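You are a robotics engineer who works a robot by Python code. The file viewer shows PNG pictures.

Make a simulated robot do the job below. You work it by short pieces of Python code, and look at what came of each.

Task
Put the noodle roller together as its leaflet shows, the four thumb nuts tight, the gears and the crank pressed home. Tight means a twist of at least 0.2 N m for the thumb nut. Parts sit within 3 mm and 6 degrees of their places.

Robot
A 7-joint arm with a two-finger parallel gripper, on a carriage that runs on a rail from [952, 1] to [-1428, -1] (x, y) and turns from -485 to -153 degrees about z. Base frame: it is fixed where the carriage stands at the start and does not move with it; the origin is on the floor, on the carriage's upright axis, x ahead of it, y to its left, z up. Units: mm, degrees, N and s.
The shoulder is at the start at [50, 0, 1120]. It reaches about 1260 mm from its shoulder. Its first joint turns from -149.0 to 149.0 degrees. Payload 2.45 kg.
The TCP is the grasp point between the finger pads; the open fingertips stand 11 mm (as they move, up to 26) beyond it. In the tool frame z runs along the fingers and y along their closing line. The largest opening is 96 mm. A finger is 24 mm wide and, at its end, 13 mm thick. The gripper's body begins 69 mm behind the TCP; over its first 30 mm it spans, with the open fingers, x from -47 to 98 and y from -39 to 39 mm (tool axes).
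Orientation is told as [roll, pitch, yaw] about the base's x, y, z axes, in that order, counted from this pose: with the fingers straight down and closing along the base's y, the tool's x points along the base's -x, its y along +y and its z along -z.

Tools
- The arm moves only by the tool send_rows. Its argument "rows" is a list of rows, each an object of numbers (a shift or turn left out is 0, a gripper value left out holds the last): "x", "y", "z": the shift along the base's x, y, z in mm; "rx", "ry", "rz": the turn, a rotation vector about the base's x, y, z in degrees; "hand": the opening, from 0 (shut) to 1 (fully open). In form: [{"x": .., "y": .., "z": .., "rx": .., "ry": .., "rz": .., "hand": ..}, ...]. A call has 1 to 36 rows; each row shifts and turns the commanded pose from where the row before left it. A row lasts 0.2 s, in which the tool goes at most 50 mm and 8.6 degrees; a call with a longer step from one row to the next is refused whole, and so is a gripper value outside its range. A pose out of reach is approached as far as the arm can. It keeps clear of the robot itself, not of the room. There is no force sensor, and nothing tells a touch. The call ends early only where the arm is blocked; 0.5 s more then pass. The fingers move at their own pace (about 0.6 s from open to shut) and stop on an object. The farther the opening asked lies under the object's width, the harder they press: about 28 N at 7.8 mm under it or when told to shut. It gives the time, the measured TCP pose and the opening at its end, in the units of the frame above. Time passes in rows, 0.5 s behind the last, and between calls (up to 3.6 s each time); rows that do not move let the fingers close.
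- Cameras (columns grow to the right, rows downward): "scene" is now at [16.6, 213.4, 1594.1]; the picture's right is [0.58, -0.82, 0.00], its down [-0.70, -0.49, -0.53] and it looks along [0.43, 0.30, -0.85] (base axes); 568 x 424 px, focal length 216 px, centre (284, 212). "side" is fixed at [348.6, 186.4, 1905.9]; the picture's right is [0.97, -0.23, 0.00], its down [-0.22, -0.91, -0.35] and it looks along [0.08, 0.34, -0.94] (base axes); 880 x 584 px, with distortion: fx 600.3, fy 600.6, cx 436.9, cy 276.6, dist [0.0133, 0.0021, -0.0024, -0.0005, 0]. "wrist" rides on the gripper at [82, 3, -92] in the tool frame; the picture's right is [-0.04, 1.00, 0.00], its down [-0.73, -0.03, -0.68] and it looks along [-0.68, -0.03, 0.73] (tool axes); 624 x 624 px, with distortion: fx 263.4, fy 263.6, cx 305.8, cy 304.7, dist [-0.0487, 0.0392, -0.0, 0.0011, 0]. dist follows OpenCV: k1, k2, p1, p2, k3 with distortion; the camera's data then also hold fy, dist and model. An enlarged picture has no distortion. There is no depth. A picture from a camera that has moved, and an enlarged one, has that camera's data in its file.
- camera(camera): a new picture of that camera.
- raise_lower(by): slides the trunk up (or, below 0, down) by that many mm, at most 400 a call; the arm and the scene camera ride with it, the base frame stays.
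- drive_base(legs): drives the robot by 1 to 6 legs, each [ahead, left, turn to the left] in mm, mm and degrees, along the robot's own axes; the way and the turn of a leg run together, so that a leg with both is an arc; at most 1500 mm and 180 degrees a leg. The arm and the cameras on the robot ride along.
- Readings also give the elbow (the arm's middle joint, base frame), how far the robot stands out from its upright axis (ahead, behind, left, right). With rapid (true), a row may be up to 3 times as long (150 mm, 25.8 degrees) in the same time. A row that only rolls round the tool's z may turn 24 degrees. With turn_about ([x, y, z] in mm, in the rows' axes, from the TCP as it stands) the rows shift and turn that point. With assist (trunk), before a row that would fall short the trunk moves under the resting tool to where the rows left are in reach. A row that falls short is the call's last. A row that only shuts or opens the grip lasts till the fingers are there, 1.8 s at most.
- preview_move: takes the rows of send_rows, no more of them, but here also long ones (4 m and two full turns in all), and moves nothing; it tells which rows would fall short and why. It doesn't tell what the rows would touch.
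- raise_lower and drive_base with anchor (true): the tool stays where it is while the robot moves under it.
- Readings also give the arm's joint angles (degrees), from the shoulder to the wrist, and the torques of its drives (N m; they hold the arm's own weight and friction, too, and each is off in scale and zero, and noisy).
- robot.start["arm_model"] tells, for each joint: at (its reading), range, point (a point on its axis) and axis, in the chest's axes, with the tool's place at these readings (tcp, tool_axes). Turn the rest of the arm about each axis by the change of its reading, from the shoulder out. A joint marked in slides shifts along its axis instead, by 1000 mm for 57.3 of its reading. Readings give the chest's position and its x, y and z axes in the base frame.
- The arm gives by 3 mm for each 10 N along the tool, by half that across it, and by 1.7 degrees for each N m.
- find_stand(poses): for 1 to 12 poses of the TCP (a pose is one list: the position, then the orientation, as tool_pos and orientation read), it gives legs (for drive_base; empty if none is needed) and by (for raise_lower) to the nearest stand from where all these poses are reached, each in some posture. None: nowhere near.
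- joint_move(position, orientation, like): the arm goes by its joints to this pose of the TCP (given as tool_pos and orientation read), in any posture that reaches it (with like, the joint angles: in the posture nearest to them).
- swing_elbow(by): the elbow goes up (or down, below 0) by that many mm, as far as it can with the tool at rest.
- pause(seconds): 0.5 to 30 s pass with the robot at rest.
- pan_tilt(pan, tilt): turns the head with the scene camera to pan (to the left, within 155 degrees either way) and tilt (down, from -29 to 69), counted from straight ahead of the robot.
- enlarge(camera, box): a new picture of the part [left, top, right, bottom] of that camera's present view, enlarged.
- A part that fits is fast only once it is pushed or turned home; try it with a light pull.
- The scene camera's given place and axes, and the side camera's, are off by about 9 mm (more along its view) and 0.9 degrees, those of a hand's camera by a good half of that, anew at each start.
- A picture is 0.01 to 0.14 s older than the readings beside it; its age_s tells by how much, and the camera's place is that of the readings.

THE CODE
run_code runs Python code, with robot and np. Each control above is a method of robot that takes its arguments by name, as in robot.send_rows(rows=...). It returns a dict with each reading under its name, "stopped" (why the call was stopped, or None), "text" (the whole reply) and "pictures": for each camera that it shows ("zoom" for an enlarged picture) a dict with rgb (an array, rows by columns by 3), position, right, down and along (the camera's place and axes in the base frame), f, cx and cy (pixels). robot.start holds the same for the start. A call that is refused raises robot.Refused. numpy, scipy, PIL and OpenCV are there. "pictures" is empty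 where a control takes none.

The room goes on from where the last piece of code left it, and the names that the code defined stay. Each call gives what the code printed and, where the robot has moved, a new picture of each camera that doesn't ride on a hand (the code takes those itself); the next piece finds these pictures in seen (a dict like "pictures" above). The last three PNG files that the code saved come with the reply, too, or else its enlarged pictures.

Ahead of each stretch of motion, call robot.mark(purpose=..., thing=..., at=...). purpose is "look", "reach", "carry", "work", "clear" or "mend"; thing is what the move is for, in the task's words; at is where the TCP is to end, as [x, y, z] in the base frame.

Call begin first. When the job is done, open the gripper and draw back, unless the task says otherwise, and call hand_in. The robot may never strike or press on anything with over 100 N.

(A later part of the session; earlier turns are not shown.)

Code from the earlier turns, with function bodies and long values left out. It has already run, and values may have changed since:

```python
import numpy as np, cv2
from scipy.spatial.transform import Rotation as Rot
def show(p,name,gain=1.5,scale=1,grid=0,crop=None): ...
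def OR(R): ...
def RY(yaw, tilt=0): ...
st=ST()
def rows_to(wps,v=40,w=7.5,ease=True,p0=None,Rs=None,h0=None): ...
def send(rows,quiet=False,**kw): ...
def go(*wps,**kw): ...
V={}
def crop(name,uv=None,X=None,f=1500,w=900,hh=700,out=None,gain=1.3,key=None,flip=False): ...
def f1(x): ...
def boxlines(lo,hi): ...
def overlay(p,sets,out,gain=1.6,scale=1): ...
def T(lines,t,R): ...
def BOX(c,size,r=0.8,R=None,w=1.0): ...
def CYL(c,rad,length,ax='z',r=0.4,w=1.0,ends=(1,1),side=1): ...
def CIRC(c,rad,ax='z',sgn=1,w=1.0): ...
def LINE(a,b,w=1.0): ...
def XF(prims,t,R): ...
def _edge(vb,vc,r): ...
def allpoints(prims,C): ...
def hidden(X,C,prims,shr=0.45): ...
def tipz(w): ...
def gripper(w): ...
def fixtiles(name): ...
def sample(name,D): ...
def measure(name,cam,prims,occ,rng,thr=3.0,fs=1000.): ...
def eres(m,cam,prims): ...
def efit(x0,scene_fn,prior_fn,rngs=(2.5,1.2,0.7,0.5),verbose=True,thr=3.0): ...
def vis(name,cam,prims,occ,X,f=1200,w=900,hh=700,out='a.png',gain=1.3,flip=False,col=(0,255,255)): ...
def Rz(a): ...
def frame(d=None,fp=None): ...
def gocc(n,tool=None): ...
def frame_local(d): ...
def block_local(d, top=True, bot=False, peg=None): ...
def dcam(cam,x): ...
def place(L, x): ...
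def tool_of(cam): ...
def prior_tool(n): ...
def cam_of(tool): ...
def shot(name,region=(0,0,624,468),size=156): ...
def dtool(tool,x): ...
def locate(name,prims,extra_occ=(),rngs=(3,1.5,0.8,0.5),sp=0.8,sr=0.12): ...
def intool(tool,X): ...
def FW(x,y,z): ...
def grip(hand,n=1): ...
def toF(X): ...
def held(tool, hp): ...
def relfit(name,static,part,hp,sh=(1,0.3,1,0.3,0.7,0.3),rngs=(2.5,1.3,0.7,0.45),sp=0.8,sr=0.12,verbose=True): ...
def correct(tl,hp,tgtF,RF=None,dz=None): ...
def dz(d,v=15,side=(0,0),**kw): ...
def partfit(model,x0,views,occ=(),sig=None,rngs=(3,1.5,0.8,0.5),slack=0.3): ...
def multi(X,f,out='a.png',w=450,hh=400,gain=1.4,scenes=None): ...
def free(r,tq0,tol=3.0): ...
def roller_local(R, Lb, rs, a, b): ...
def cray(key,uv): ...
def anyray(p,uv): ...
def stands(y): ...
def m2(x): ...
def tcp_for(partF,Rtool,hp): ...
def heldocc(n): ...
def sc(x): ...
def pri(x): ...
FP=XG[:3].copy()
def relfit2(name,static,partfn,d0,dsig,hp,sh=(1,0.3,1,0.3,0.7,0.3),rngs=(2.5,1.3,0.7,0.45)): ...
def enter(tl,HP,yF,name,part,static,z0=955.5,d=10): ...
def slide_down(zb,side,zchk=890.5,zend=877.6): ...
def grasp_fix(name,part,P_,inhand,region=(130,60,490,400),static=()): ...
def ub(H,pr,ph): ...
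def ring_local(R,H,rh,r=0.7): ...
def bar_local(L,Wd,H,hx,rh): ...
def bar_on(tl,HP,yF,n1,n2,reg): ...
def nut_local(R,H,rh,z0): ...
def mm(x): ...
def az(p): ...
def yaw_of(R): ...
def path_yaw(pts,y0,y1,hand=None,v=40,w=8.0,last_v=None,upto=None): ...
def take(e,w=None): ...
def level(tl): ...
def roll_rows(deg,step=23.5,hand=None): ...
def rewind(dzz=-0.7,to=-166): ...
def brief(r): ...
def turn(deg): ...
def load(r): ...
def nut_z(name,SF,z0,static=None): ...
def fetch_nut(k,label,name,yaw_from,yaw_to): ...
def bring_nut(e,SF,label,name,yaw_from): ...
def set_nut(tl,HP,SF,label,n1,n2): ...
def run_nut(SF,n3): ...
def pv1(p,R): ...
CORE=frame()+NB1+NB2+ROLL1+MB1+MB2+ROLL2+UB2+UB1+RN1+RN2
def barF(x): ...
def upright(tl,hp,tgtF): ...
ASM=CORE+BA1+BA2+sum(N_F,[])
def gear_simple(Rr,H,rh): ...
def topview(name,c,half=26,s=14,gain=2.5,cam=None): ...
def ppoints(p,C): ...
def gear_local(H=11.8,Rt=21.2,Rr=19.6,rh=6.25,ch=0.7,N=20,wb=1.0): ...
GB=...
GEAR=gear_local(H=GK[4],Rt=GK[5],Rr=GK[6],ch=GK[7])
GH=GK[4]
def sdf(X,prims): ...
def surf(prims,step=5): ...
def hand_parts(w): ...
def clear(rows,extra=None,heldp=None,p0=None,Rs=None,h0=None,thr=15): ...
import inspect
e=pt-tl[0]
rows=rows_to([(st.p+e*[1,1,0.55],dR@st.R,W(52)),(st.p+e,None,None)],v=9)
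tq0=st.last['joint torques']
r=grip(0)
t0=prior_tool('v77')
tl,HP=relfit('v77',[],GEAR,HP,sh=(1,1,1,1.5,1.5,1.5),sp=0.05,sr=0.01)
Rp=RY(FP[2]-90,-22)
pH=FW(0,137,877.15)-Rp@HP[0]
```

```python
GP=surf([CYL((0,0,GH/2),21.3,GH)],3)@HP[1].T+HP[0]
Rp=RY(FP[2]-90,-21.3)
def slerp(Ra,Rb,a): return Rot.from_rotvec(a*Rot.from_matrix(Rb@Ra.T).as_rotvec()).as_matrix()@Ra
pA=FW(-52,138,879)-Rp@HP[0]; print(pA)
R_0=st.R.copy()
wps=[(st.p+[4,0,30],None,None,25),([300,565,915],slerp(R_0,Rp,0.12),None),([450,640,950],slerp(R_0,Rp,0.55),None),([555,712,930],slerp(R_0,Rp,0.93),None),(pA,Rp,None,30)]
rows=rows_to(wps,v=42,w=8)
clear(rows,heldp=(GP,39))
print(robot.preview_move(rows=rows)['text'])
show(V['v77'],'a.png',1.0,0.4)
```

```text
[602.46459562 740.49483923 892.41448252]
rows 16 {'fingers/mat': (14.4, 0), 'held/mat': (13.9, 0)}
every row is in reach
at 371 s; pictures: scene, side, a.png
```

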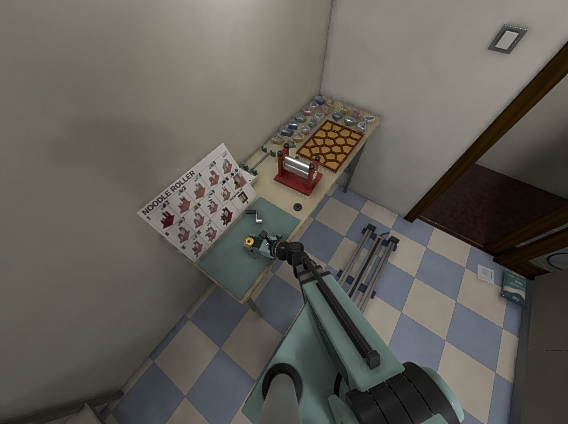

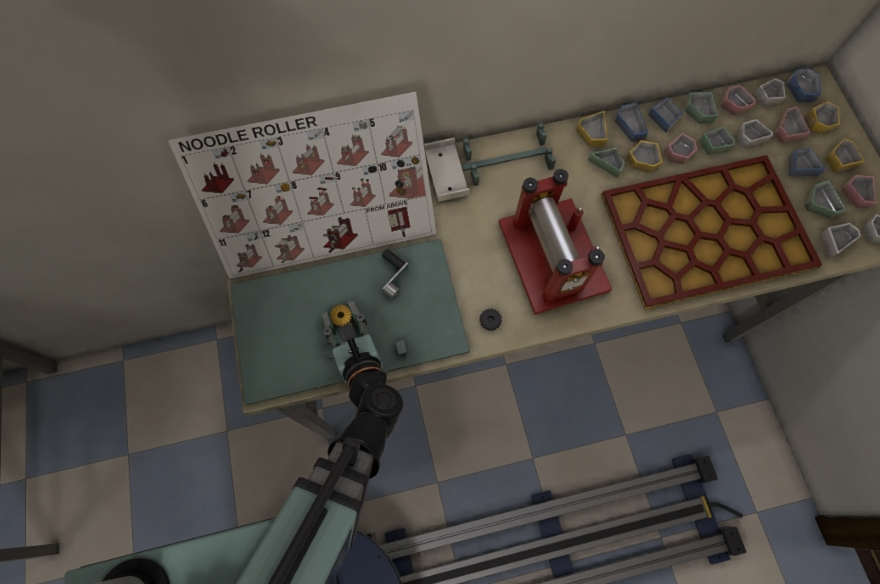

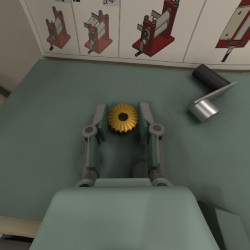

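```python
r=st.last; print(r['text'][:900]); print([k for k in r])
key=[k for k in r if 'stand' in k][0]
out=[]
for p,R,h,rr in st.log:
    Wc=p-216.6*R[:,2]; so=rr.get(key)
    if so is None: continue
    so=so if not isinstance(so,dict) else list(so.values())
    out.append((Wc[1],so[2]-Wc[1],so[0]-Wc[0],np.degrees(np.arccos(-R[2,2])),*rr['joint angles'][4:],(R[:,0])[1]))
out=np.array(out); o=out[np.argsort(-out[:,0])]
print(o[:60:3].round(1))
show(V['v77'],'a.png',1.0,0.4)
```

```text
time: 371.0
tool_pos: [248.9, 545.6, 828.4]
orientation: [0.0, 68.2, -79.7]
gripper_width: 39.0
joint angles: [-55.9, 55.3, 1.5, 1.5, 96.2, -41.0, 61.7]
joint torques: [1.74, 15.3, -16.96, -15.98, 0.54, -0.47, -0.15]
elbow: [238.9, 281.7, 967.1]
joints allow a turn about the tool's z of: [110.0, -230.0]
trunk travel left (down, up): [-705.0, 5.0]
robot x, y, heading: [-1.1, 4.2, -0.0]
stands out: [1162.0, 1638.0, 579.0, 219.0]
chest position: [-0.4, 0.7, 1201.1]
chest axes: [[1.0, 0.0, 0.0], [0.0, 1.0, 0.0], [0.0, 0.0, 1.0]]
head pan, tilt: [35.1, 58.3]
['stopped', 'text', 'time', 'tool_pos', 'orientation', 'gripper_width', 'joint angles', 'joint torques', 'elbow', "joints allow a turn about the tool's z of", 'trunk travel left (down, up)', 'robot x, y, heading', 'stands out', 'chest position', 'chest axes', 'head pan, tilt', 'pictures']
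[[ 796.    53.   504.5    0.    -0.2  -86.9   52.6    0. ]
 [ 795.2   52.8  504.     0.    -0.1  -89.    52.5    0. ]
 [ 744.1  134.9  505.2   25.    16.6  -68.2   47.6    0. ]
 [ 669.5   96.5  473.1    0.4    0.3  -90.5  165.9    0.9]
 [ 669.5   62.5  473.1    0.4    0.6  -90.7 -166.2    0.5]
 [ 669.5   96.5  473.1    0.4    0.4  -90.6  166.1    0.9]
 [ 669.5   57.5  473.1    0.4    0.3  -90.5   69.9    0.4]
 [ 667.7   51.3  501.4    0.4   -0.2  -94.8   43.3   -0.1]
 [ 667.4   52.6  500.9    0.1   -0.3  -89.4   43.4   -0.1]
 [ 667.1   52.9  503.2    0.2    0.   -94.    43.7   -0.1]
 [ 666.9   52.1  501.     0.    -0.1  -93.9   43.2   -0.1]
 [ 666.7   52.3  501.2    0.     0.1  -95.9   43.1   -0.1]
 [ 666.3   53.7  500.     0.1    0.1  -95.9   43.4   -0.1]
 [ 666.3   52.7  500.1    0.1    0.1  -92.3   43.4   -0.1]
 [ 665.5   51.5  531.6    0.2    0.1  -90.6 -135.     0.1]
 [ 665.5   99.5  531.6    0.2   -0.1  -90.8  165.8    0.9]
 [ 665.5   67.5  531.6    0.2    0.2  -90.8 -166.4    0.6]
 [ 665.5   85.5  531.6    0.2   -0.4  -90.4   93.     0.7]
 [ 655.5   70.5  465.4    4.2    3.8  -90.  -167.5    0.5]
 [ 649.5   53.5  702.9    0.    -0.2  -85.7   60.4    0. ]]
at 371 s; pictures: a.png
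```

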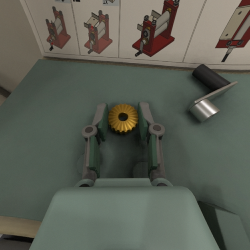

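```python
robot.mark(purpose='carry',thing='brass gear',at=[float(v) for v in FW(0,137,877.15)-Rp@HP[0]])
r=send(rows); print(r['stands out'])
shot('v78',(100,40,560,420))
show(V['v78'],'a.png',1.4,1.5)
```

```text
t 374.7 pos [603.3, 739.7, 892.6] ori [-0.1, -20.9, -85.2] w 39.0 | err [ 0.8 -0.8  0.2] [0.39 0.12 0.54] | q [-56.2, 83.7, 15.1, 15.1, -13.1, -100.2, 140.8] tq [1.74, 37.29, -2.51, -3.7, -0.69, -0.33, -0.15] chest z 1201.1
[1162.0, 1638.0, 879.0, 218.0]
at 375 s; pictures: scene, side, a.png
```

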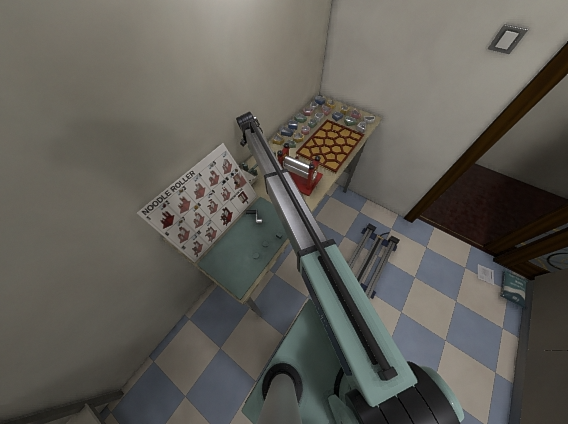

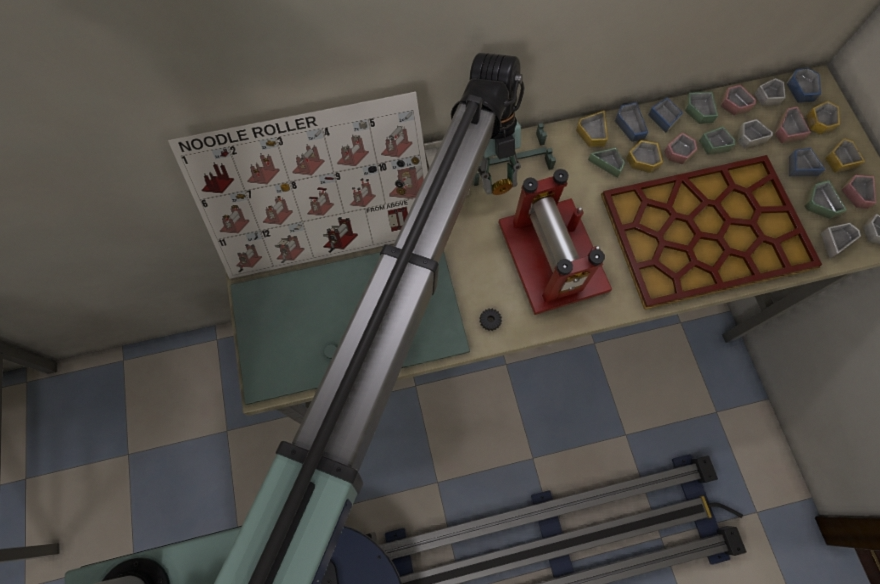

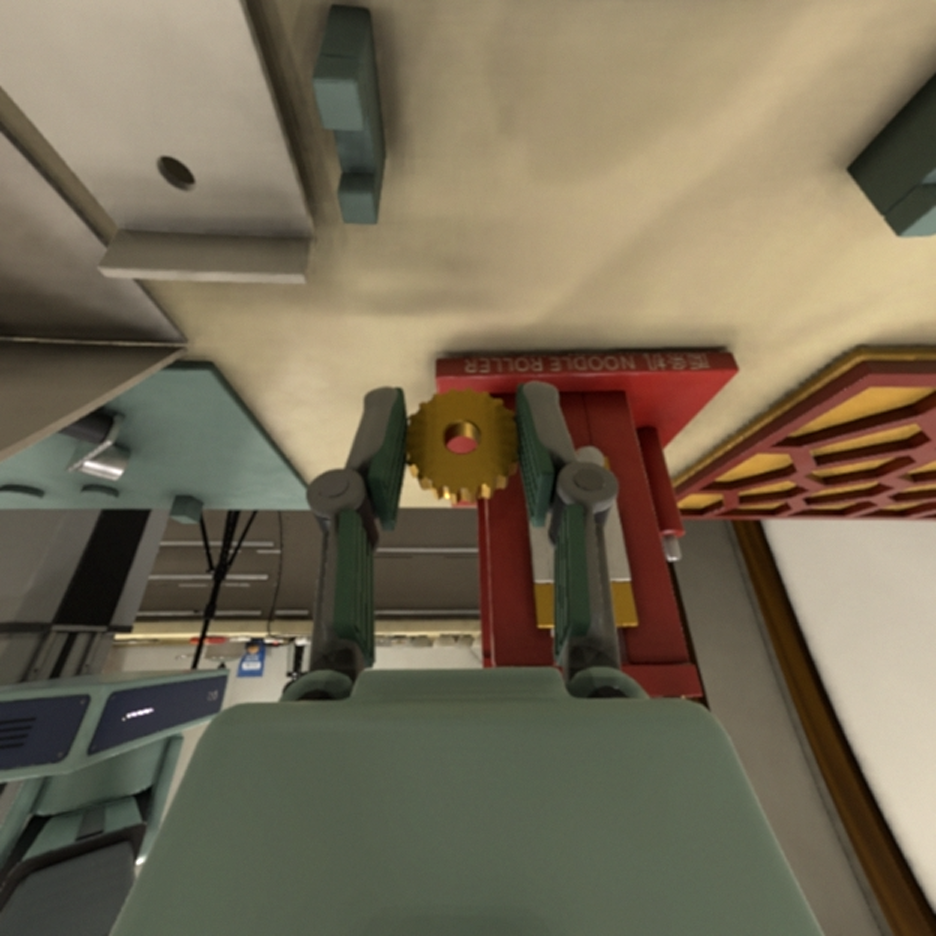

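```python
tl,HP2=relfit('v78',ASM,GEAR,HP,sh=(0.3,0.3,0.3,0.5,0.5,0.5),sp=1.2,sr=0.15)
vis(*st.scene,FW(0,110,885),f=900,w=1100,hh=900,out='a.png',gain=1.8,flip=True)
vis(*st.scene,FW(0,125,877),f=3000,w=800,hh=600,out='b.png',gain=1.8,flip=True)
```

```text
v78 pts 318 / 334 med|e| 0.11
v78 tcp [603.79 739.69 891.33] [ -0.12 -20.83 -85.11] vs prior [ 0.3  -0.37 -1.29  0.09  0.05  0.01] vs cmd [ 1.32 -0.81 -1.09] [0.46 0.15 0.62]
  in hand [-14.64  -0.15  20.27] change [ 0.09  0.01  0.13  0.01 -0.15 -0.03] sd [0.18 0.2  0.32 0.11 0.08 0.06 0.18 0.1  0.22 0.39 0.41 0.4 ]
  part in frame [-50.53 137.24 877.58] [-89.92  -8.64   0.62]
at 375 s; pictures: a.png, b.png
```

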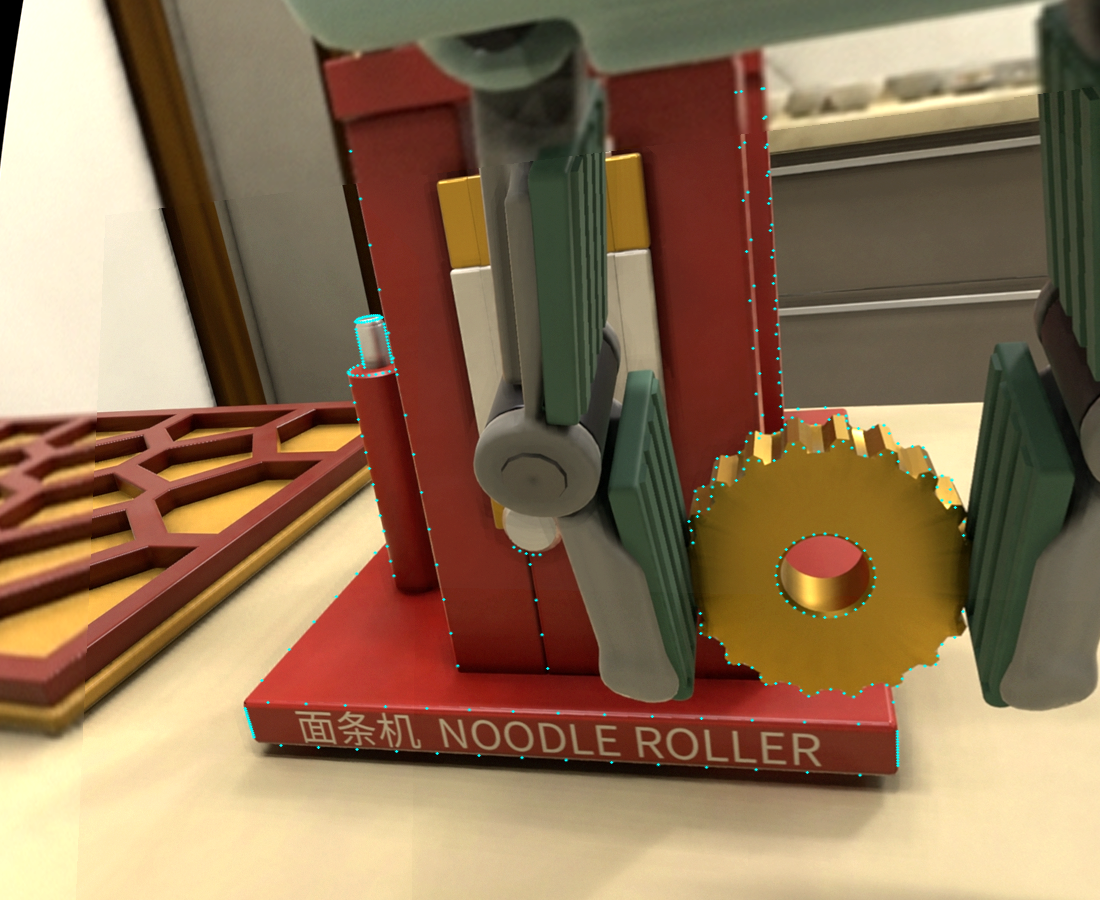

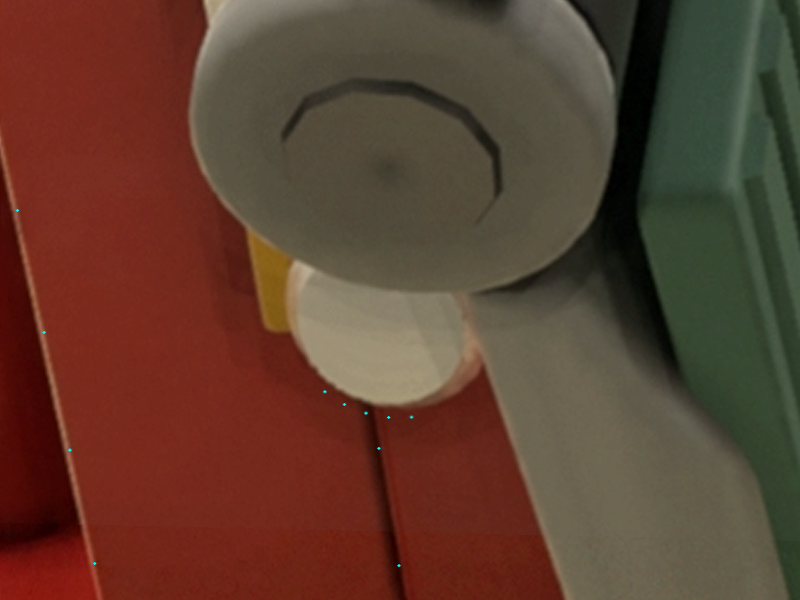

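```python
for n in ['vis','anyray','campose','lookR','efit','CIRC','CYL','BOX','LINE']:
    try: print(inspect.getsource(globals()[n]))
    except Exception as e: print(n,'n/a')
for p in ASM:
    if p['k'] in('cyl',) and abs(p['R'][1,2])>0.9: print(toF(p['c']).round(2),p['h'].round(2),p['r'],p['w'])
cc=crop('v78',X=FW(0,128,877),f=4000,w=600,hh=500,out='a.png',gain=2.0,flip=True)
```

```text
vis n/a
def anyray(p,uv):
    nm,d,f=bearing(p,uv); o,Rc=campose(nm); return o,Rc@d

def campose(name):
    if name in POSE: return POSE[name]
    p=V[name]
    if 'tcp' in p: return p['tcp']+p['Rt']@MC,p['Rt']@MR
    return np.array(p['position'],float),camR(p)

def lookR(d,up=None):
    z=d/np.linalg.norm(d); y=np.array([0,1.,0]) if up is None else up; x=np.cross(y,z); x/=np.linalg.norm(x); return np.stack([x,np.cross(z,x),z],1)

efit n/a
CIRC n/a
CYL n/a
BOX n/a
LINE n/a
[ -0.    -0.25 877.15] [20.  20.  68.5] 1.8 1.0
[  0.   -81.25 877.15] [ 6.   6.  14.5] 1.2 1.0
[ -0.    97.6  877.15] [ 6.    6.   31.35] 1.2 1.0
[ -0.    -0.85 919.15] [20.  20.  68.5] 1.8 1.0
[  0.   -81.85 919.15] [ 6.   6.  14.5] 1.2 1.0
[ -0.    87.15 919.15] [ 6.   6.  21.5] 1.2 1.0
at 375 s; pictures: a.png
```

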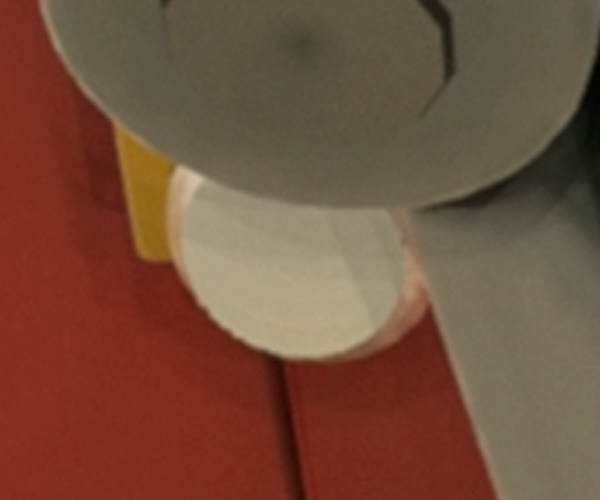

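```python
from scipy.optimize import least_squares
def onplane(c,uv,X0,n):
    o,d_=anyray(c,uv); return o+d_*((X0-o)@n)/(d_@n)
nY=Rz(FP[2])[:,1]
face=[(205,181),(189,207),(182,240),(187,275),(205,307),(235,337),(270,353),(310,358),(350,349),(385,322),(404,282),(404,243),(393,213)]
outer=[(175,170),(167,205),(168,240),(180,275),(400,338),(420,316),(430,297)]
for yt in (128,129,130):
    P_=np.array([toF(onplane(cc,uv,FW(0,yt,877),nY)) for uv in face])[:,[0,2]]
    s=least_squares(lambda x:np.linalg.norm(P_-x[:2],axis=1)-x[2],[0,877,5]); 
    P2=np.array([toF(onplane(cc,uv,FW(0,yt-1.0,877),nY)) for uv in outer])[:,[0,2]]
    print(yt,s.x.round(2),s.fun.round(2),(np.linalg.norm(P2-s.x[:2],axis=1)).round(2))
show(cc,'a.png',2,0.4)
```

```text
128 [  0.32 876.75   4.82] [-0.04 -0.05 -0.03  0.03  0.02  0.09  0.04 -0.01 -0.06 -0.09 -0.04  0.04  0.1 ] [6.03 5.83 5.73 5.62 5.79 5.84 5.87]
129 [ -0.03 877.23   4.78] [-0.04 -0.05 -0.03  0.03  0.02  0.09  0.04 -0.01 -0.05 -0.09 -0.04  0.04  0.1 ] [5.99 5.79 5.69 5.58 5.75 5.8  5.83]
130 [ -0.37 877.71   4.75] [-0.04 -0.05 -0.03  0.03  0.02  0.08  0.04 -0.01 -0.05 -0.09 -0.04  0.04  0.1 ] [5.95 5.75 5.66 5.55 5.71 5.76 5.79]
at 375 s; pictures: a.png
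```

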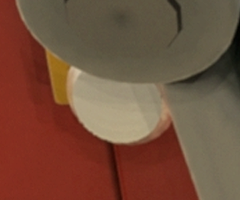

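```python
HP=HP2
RFg=Rot.from_euler('xyz',[-90,-8.64,0],degrees=True).as_matrix()
p1,R1=correct(tl,HP,(0,133.5,877.2),RFg)
pm,_=correct(tl,HP,(-12,136,877.3),RFg)
rows=rows_to([(pm,R1,None),(p1,R1,None,10)],v=22)
clear(rows,heldp=(GP,39),p0=tl[0],Rs=tl[1])
r=send(rows)
shot('v79',(100,40,560,420))
tl,HP2=relfit('v79',ASM,GEAR,HP,sh=(0.2,0.2,0.2,0.4,0.4,0.4),sp=1.2,sr=0.15)
vis(*st.scene,FW(0,110,885),f=900,w=1100,hh=900,out='a.png',gain=1.8,flip=True)
```

```text
rows 4 {'fingers/roller': (7.8, 1), 'held/roller': (7.2, 1)}
t 375.9 pos [653.2, 739.8, 890.1] ori [-0.5, -21.1, -85.4] w 39.0 | err [-0.2 -0.7 -1.9] [0.25 0.48 0.83] | q [-53.8, 83.9, 16.0, 16.0, -13.5, -100.3, 138.8] tq [2.17, 39.04, -3.06, -3.25, -0.64, -0.29, -0.12] chest z 1201.1
   v79 pts 580 / 734 med|e| 0.14
v79 tcp [653.69 737.06 890.85] [ -0.72 -21.23 -85.24] vs prior [ 0.67 -2.66  0.87 -0.09  0.2   0.05] vs cmd [ 0.33 -3.45 -1.15] [0.1  0.68 0.91]
  in hand [-14.63  -0.16  20.29] change [ 0.01 -0.01  0.02  0.02 -0.01 -0.02] sd [0.15 0.21 0.14 0.13 0.06 0.13 0.13 0.09 0.15 0.33 0.33 0.34]
  part in frame [ -1.22 130.86 877.24] [-90.34  -8.06   0.35]
at 376 s; pictures: scene, side, a.png
```

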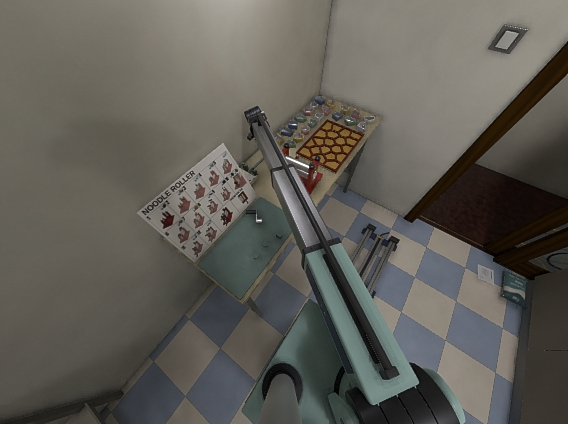

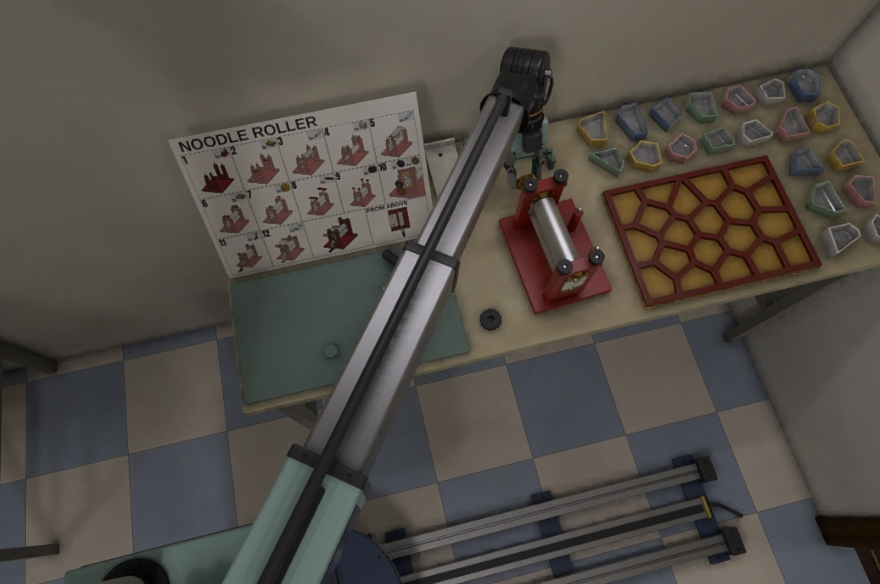

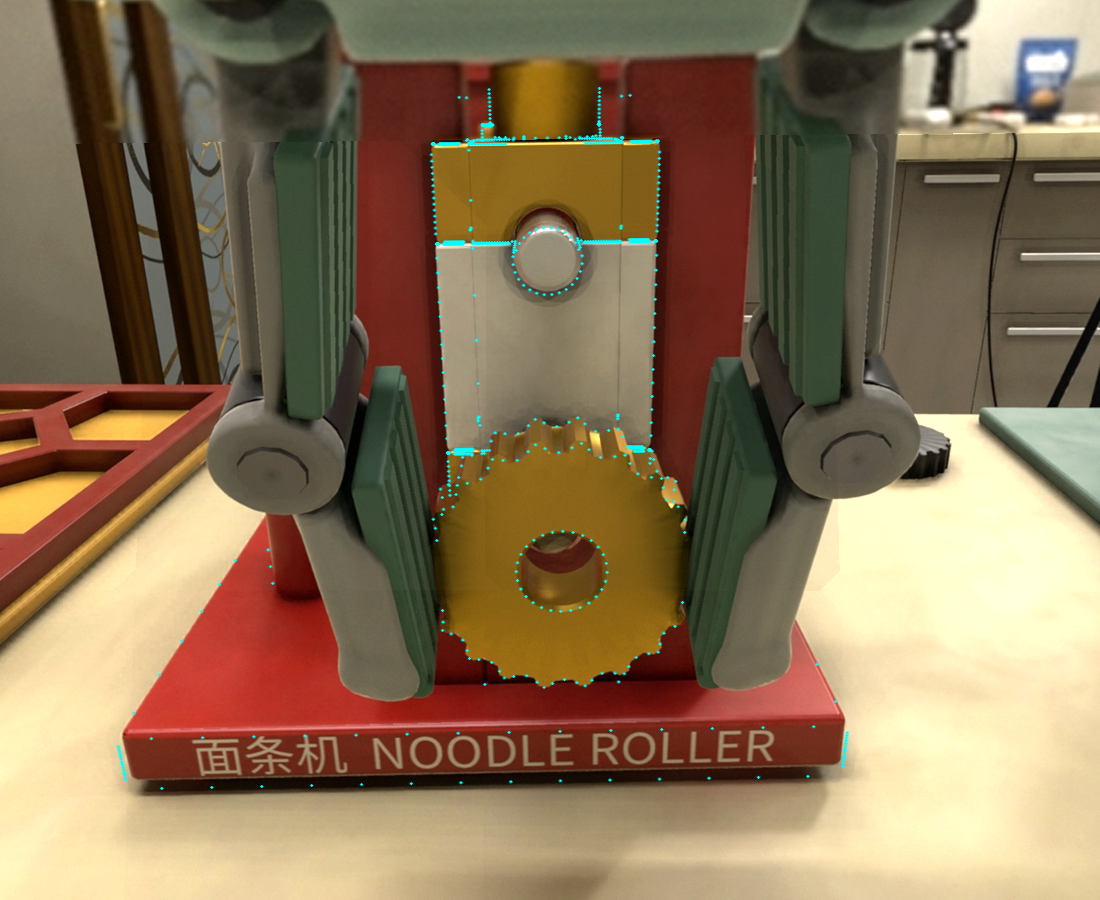

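```python
FR_=frame(); print(len(FR_),len(ASM),len(CORE))
n0=len(FR_)
ASM0=FR_+[dict(p,w=0) for p in ASM[n0:] if p['k'] in('box','cyl')]
print(all(np.allclose(a['c'],b['c']) for a,b in zip(FR_,ASM) if 'c' in a and 'c' in b))
tl,HP2=relfit('v79',ASM0,GEAR,HP,sh=(0.2,0.2,0.2,0.4,0.4,0.4),sp=1.0,sr=0.15)
vis('v79',st.scene[1],ASM+XF(GEAR,*held(tl,HP2)),st.scene[3],FW(0,110,885),f=1100,w=1100,hh=1000,out='a.png',gain=1.8,flip=True)
cc=crop('v79',X=FW(0,128,875),f=4000,w=700,hh=600,out='b.png',gain=2.5,flip=True)
```

```text
15 157 139
True
   v79 pts 188 / 192 med|e| 0.08
v79 tcp [653.36 739.35 890.48] [ -0.48 -21.2  -85.35] vs prior [ 0.34 -0.38  0.51 -0.04 -0.02  0.03] vs cmd [ 0.   -1.17 -1.52] [0.15 0.46 0.89]
  in hand [-14.63  -0.16  20.29] change [ 0.01 -0.01  0.02  0.02 -0.01 -0.02] sd [0.32 0.32 0.31 0.14 0.12 0.13 0.13 0.09 0.15 0.33 0.33 0.34]
  part in frame [ -1.33 133.17 876.86] [-90.31  -8.28   0.33]
at 376 s; pictures: a.png, b.png
```

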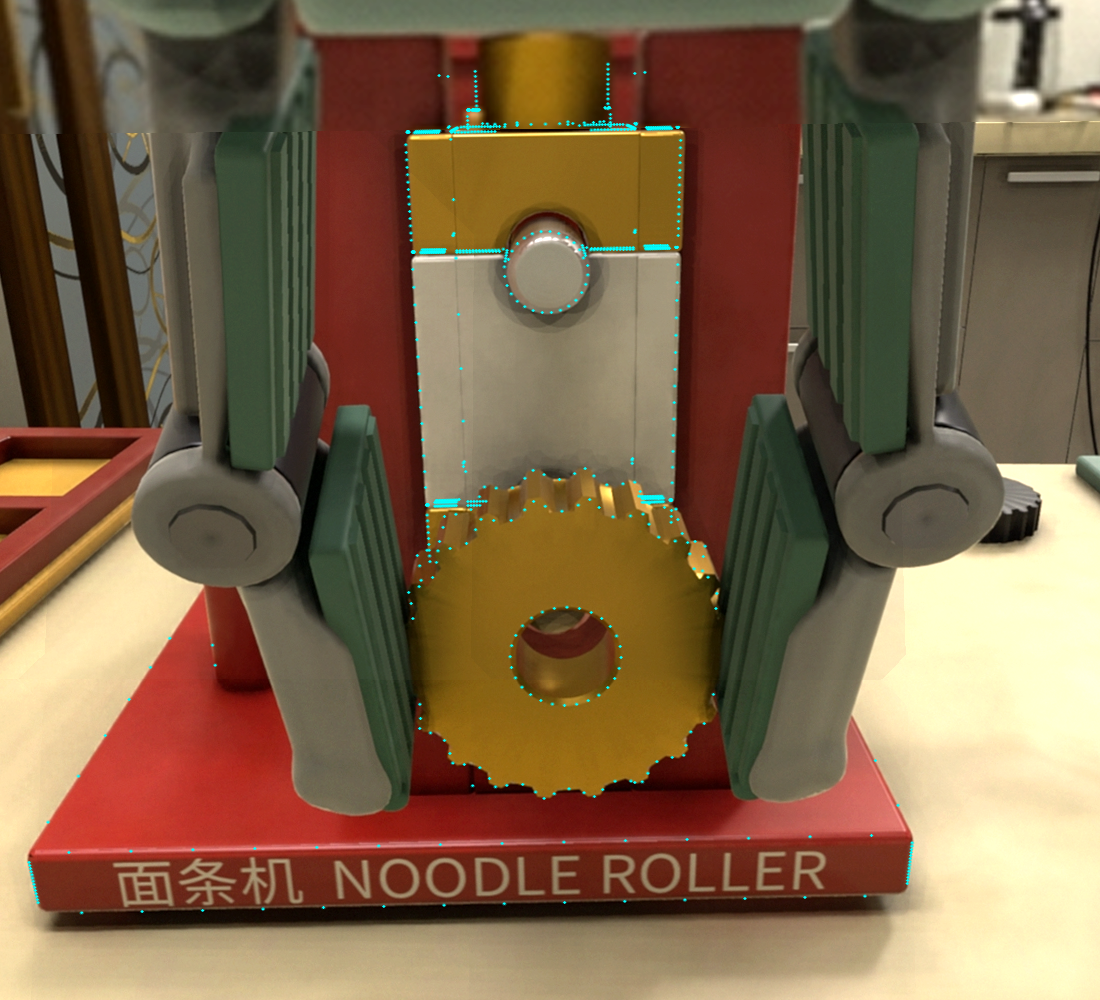

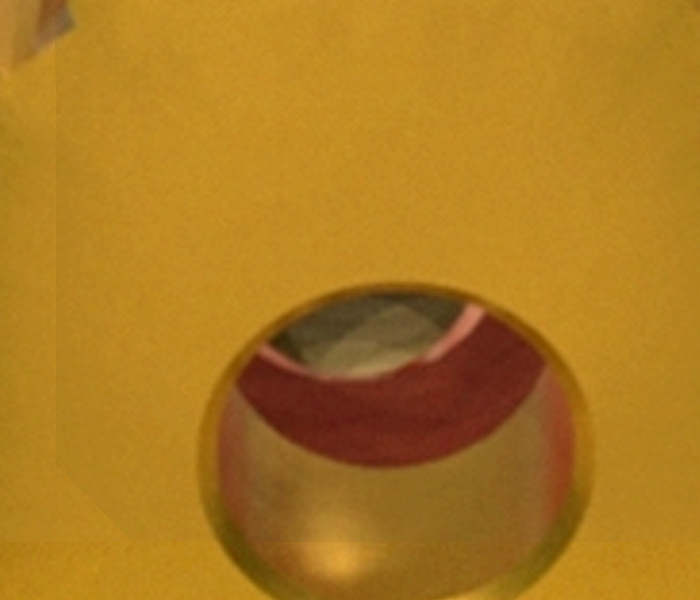

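```python
nY=Rz(FP[2])[:,1]
p1,R1=correct(tl,HP,(0.1,131.5,877.2),RFg)
robot.mark(purpose='carry',thing='brass gear',at=[float(v) for v in p1-nY*36])
tq0=np.array(st.last['joint torques'])
r=go((p1,R1,None,2.5),(p1-nY*12,None,None,5),ease=False)
print((np.array(r['joint torques'])-tq0).round(2))
shot('v80',(150,100,470,420))
tl,HP2=relfit('v80',ASM0,GEAR,HP,sh=(0.3,0.2,0.3,0.4,0.8,0.4),sp=1.0,sr=0.15)
vis('v80',st.scene[1],FR_+XF(GEAR,*held(tl,HP2)),st.scene[3],FW(0,110,880),f=1300,w=1000,hh=900,out='a.png',gain=1.8,flip=True)
```

```text
t 377.2 pos [655.9, 726.2, 891.1] ori [0.1, -20.9, -86.1] w 39.0 | err [ 0.1 -0.7 -1.3] [0.17 0.25 0.61] | q [-53.2, 83.9, 15.7, 15.7, -13.7, -99.8, 138.8] tq [3.21, 37.69, -3.31, -3.23, -0.73, -0.26, -0.19] chest z 1201.1
[ 1.04 -1.35 -0.25  0.02 -0.09  0.03 -0.07]
   v80 pts 190 / 200 med|e| 0.10
v80 tcp [656.03 726.62 890.74] [  0.06 -20.9  -86.  ] vs prior [ 0.18 -0.09 -0.15 -0.02  0.01  0.05] vs cmd [ 0.22 -0.3  -1.69] [0.16 0.29 0.7 ]
  in hand [-14.62  -0.16  20.31] change [ 0.02 -0.01  0.04  0.01 -0.18 -0.01] sd [0.29 0.3  0.29 0.14 0.12 0.13 0.18 0.09 0.22 0.34 0.54 0.34]
  part in frame [  0.34 120.35 876.98] [-90.18  -8.8   -0.15]
at 377 s; pictures: scene, side, a.png
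```

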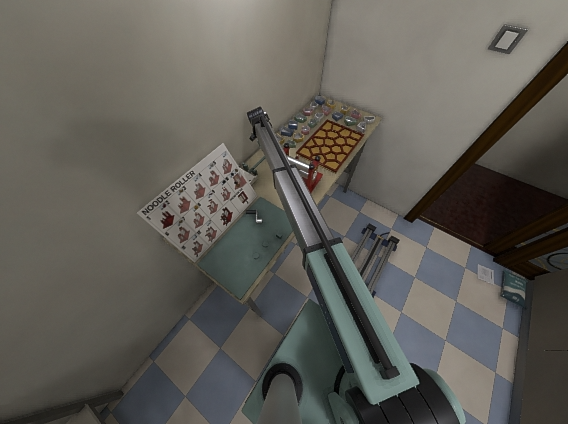

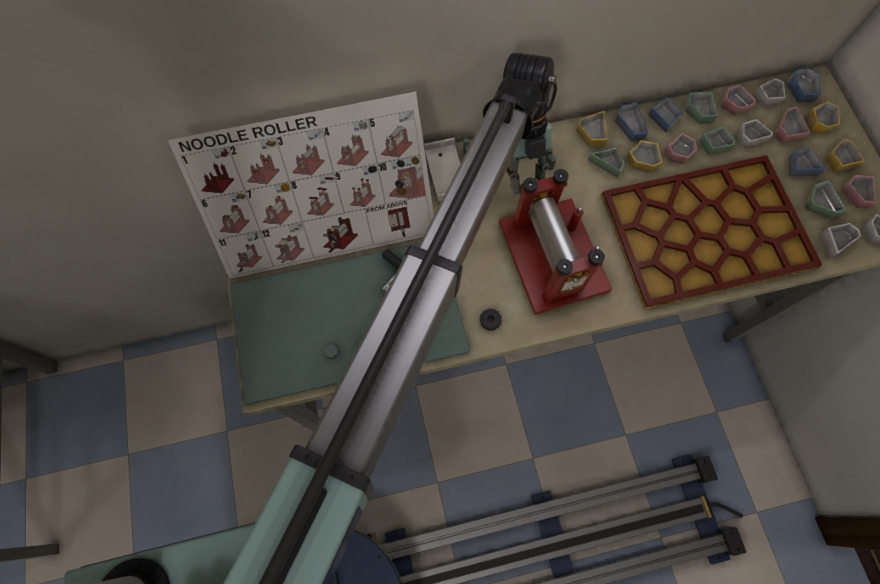

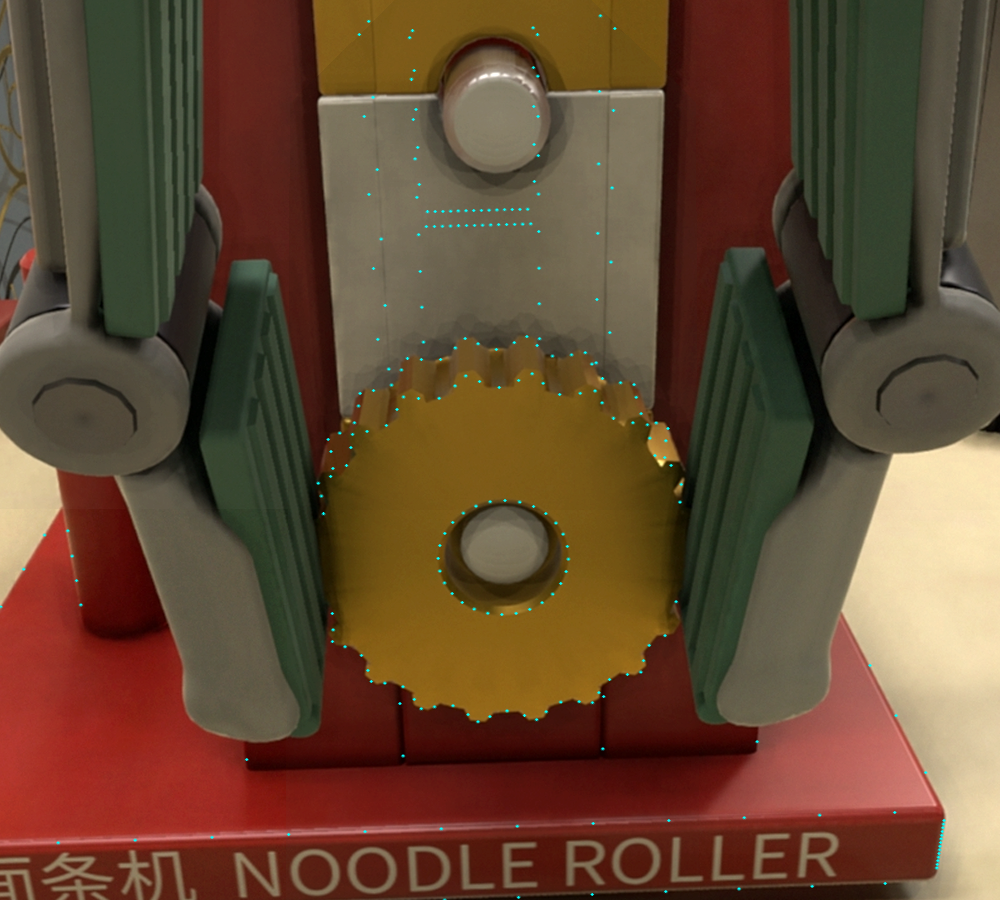

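```python
robot.mark(purpose='work',thing='brass gear',at=[float(v) for v in st.p-nY*25])
def brief2(r,tq0):
    e=Rz(FP[2]).T@(np.array(r['tool_pos'])-st.p)
    print('cmd yF %.1f meas yF %.1f'%(toF(st.p)[1],toF(np.array(r['tool_pos']))[1]),'errF',e.round(1),'dtq',(np.array(r['joint torques'])-tq0).round(2),'w',r['gripper_width'],r['stopped'])
tq0=np.array(st.last['joint torques']); print(toF(tl[0]),toF(held(tl,HP)[0]))
r=go((st.p-nY*18+[-0.1,0,0.1],None,None),v=7,quiet=True); brief2(r,tq0)
if abs(r['joint torques'][5]-tq0[5])<0.8:
    r=go((st.p-nY*4,None,None),v=2,quiet=True); brief2(r,tq0)
shot('v81',(150,100,470,420))
tl,HP2=relfit('v81',ASM0,GEAR,HP,sh=(0.3,0.2,0.3,0.4,0.8,0.4),sp=1.0,sr=0.15)
vis('v81',st.scene[1],ASM0+XF(GEAR,*held(tl,HP2)),st.scene[3],FW(0,100,880),f=1300,w=1000,hh=900,out='a.png',gain=1.8,flip=True)
```

```text
[  0.56196745 141.26000987 890.74219719] [  0.35494687 120.35016514 877.02568978]
cmd yF 123.6 meas yF 122.7 errF [ 0.2 -0.9 -1.4] dtq [ 0.31 -3.91 -0.4  -0.99  0.14 -0.15 -0.01] w 39.0 None
cmd yF 119.6 meas yF 119.4 errF [-0.  -0.2 -1.6] dtq [-0.13 -3.96 -0.86 -0.9   0.24 -0.23  0.02] w 39.0 None
   v81 pts 172 / 183 med|e| 0.08
v81 tcp [657.43 704.76 890.54] [  0.05 -21.01 -86.02] vs prior [ 0.29  0.05 -0.32 -0.01 -0.03  0.01] vs cmd [ 0.1  -0.22 -1.99] [0.05 0.29 0.68]
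  in hand [-14.68  -0.15  20.27] change [-0.04 -0.   -0.   -0.    0.06 -0.  ] sd [0.24 0.26 0.26 0.14 0.12 0.12 0.18 0.1  0.22 0.34 0.58 0.34]
  part in frame [  0.13  98.39 876.88] [-90.04  -8.8   -0.2 ]
at 379 s; pictures: scene, side, a.png
```

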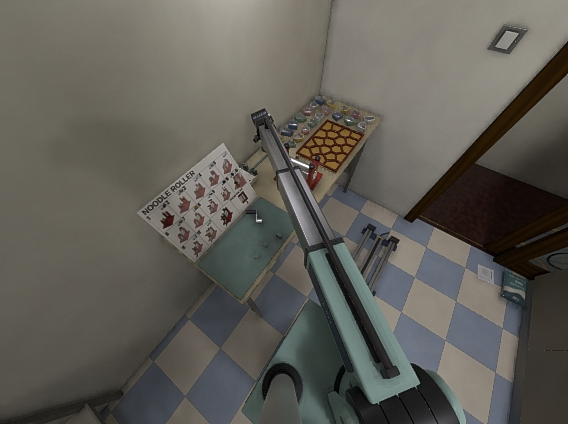

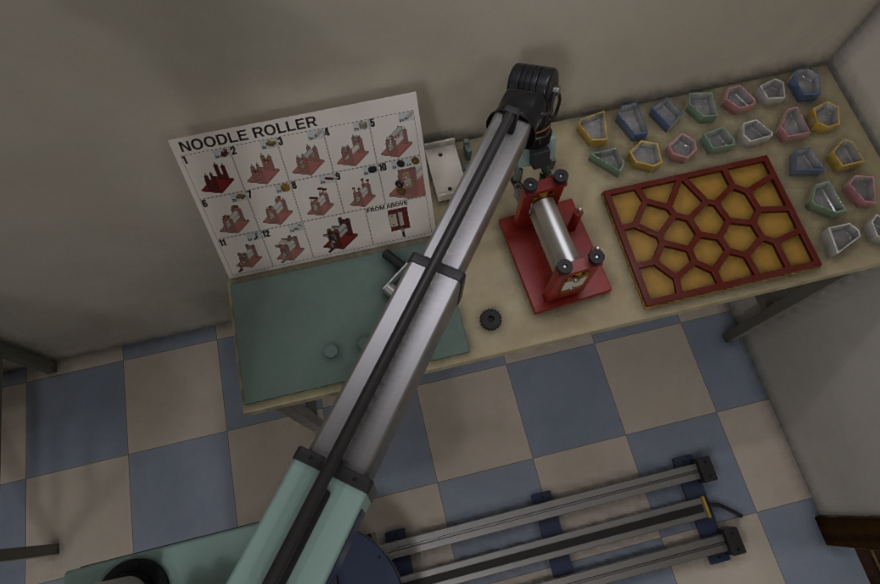

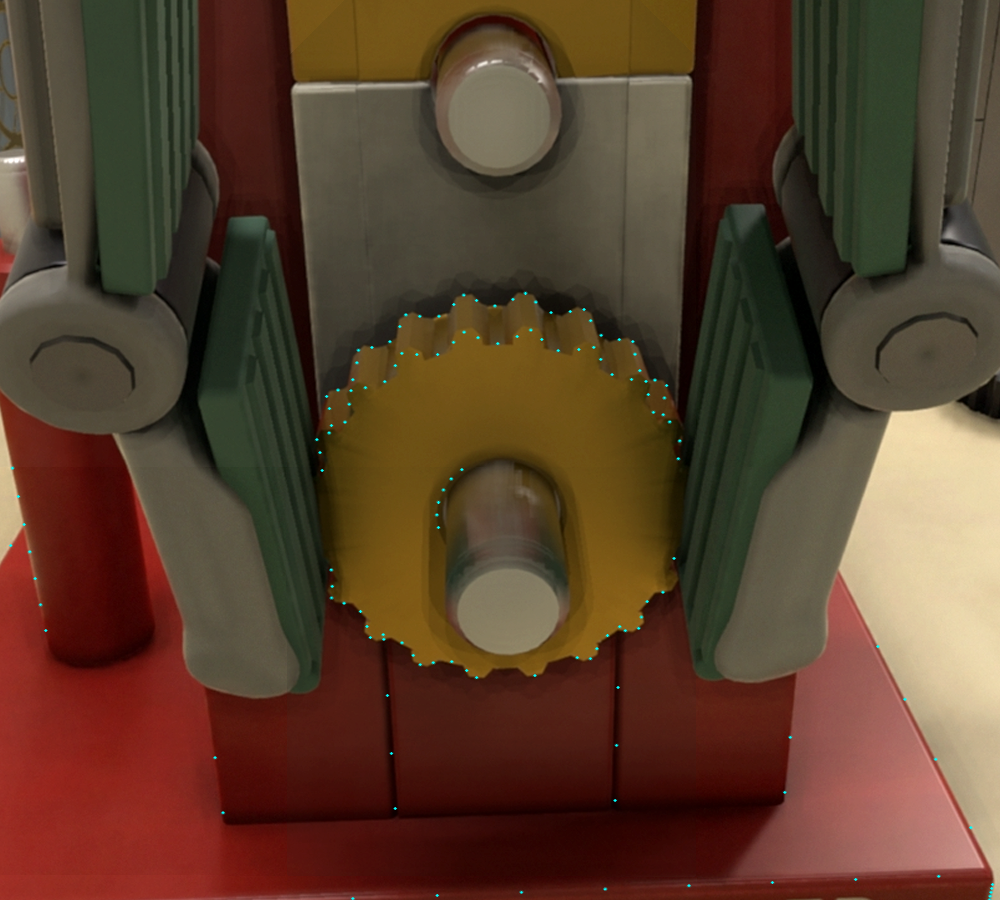

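```python
for i in range(4):
    r=go((st.p-nY*1.5,None,None),v=2,quiet=True); brief2(r,tq0)
    if abs(r['joint torques'][5]-tq0[5])>1.7 or r['stopped']: break
shot('v82',(150,100,470,420))
tl,HP2=relfit('v82',ASM0,GEAR,HP,sh=(0.6,0.2,0.6,0.4,1.0,0.4),sp=1.0,sr=0.15)
vis('v82',st.scene[1],ASM0+XF(GEAR,*held(tl,HP2)),st.scene[3],FW(0,100,880),f=1300,w=1000,hh=900,out='a.png',gain=1.8,flip=True)
```

```text
cmd yF 118.1 meas yF 116.6 errF [ 0.3 -1.5 -1.9] dtq [ 1.24 -4.42 -1.14 -1.92  0.08 -0.26  0.01] w 39.0 None
cmd yF 116.6 meas yF 117.2 errF [ 0.2  0.6 -0.2] dtq [ 2.33 -2.9  -1.83 -2.22 -0.11 -0.4   0.01] w 39.0 None
cmd yF 115.1 meas yF 117.2 errF [ 0.1  2.1 -0.2] dtq [ 2.52 -5.72 -3.54 -5.08 -0.23 -0.7   0.08] w 39.0 None
cmd yF 113.6 meas yF 115.3 errF [-1.1  1.7 -0.4] dtq [ 5.07 -5.84 -4.17 -6.07 -0.53 -0.85  0.05] w 39.0 None
   v82 pts 173 / 184 med|e| 0.08
v82 tcp [657.12 701.23 890.93] [  0.06 -20.81 -85.86] vs prior [ 0.29  0.19 -0.99  0.01 -0.03 -0.01] vs cmd [-0.65  2.23 -1.6 ] [0.25 0.3  0.84]
  in hand [-14.7   -0.14  20.34] change [-0.06  0.01  0.07  0.   -0.17  0.02] sd [0.22 0.25 0.25 0.14 0.11 0.12 0.3  0.1  0.36 0.34 0.69 0.34]
  part in frame [ -0.37  94.89 877.14] [-90.07  -8.81  -0.06]
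at 381 s; pictures: scene, side, a.png
```

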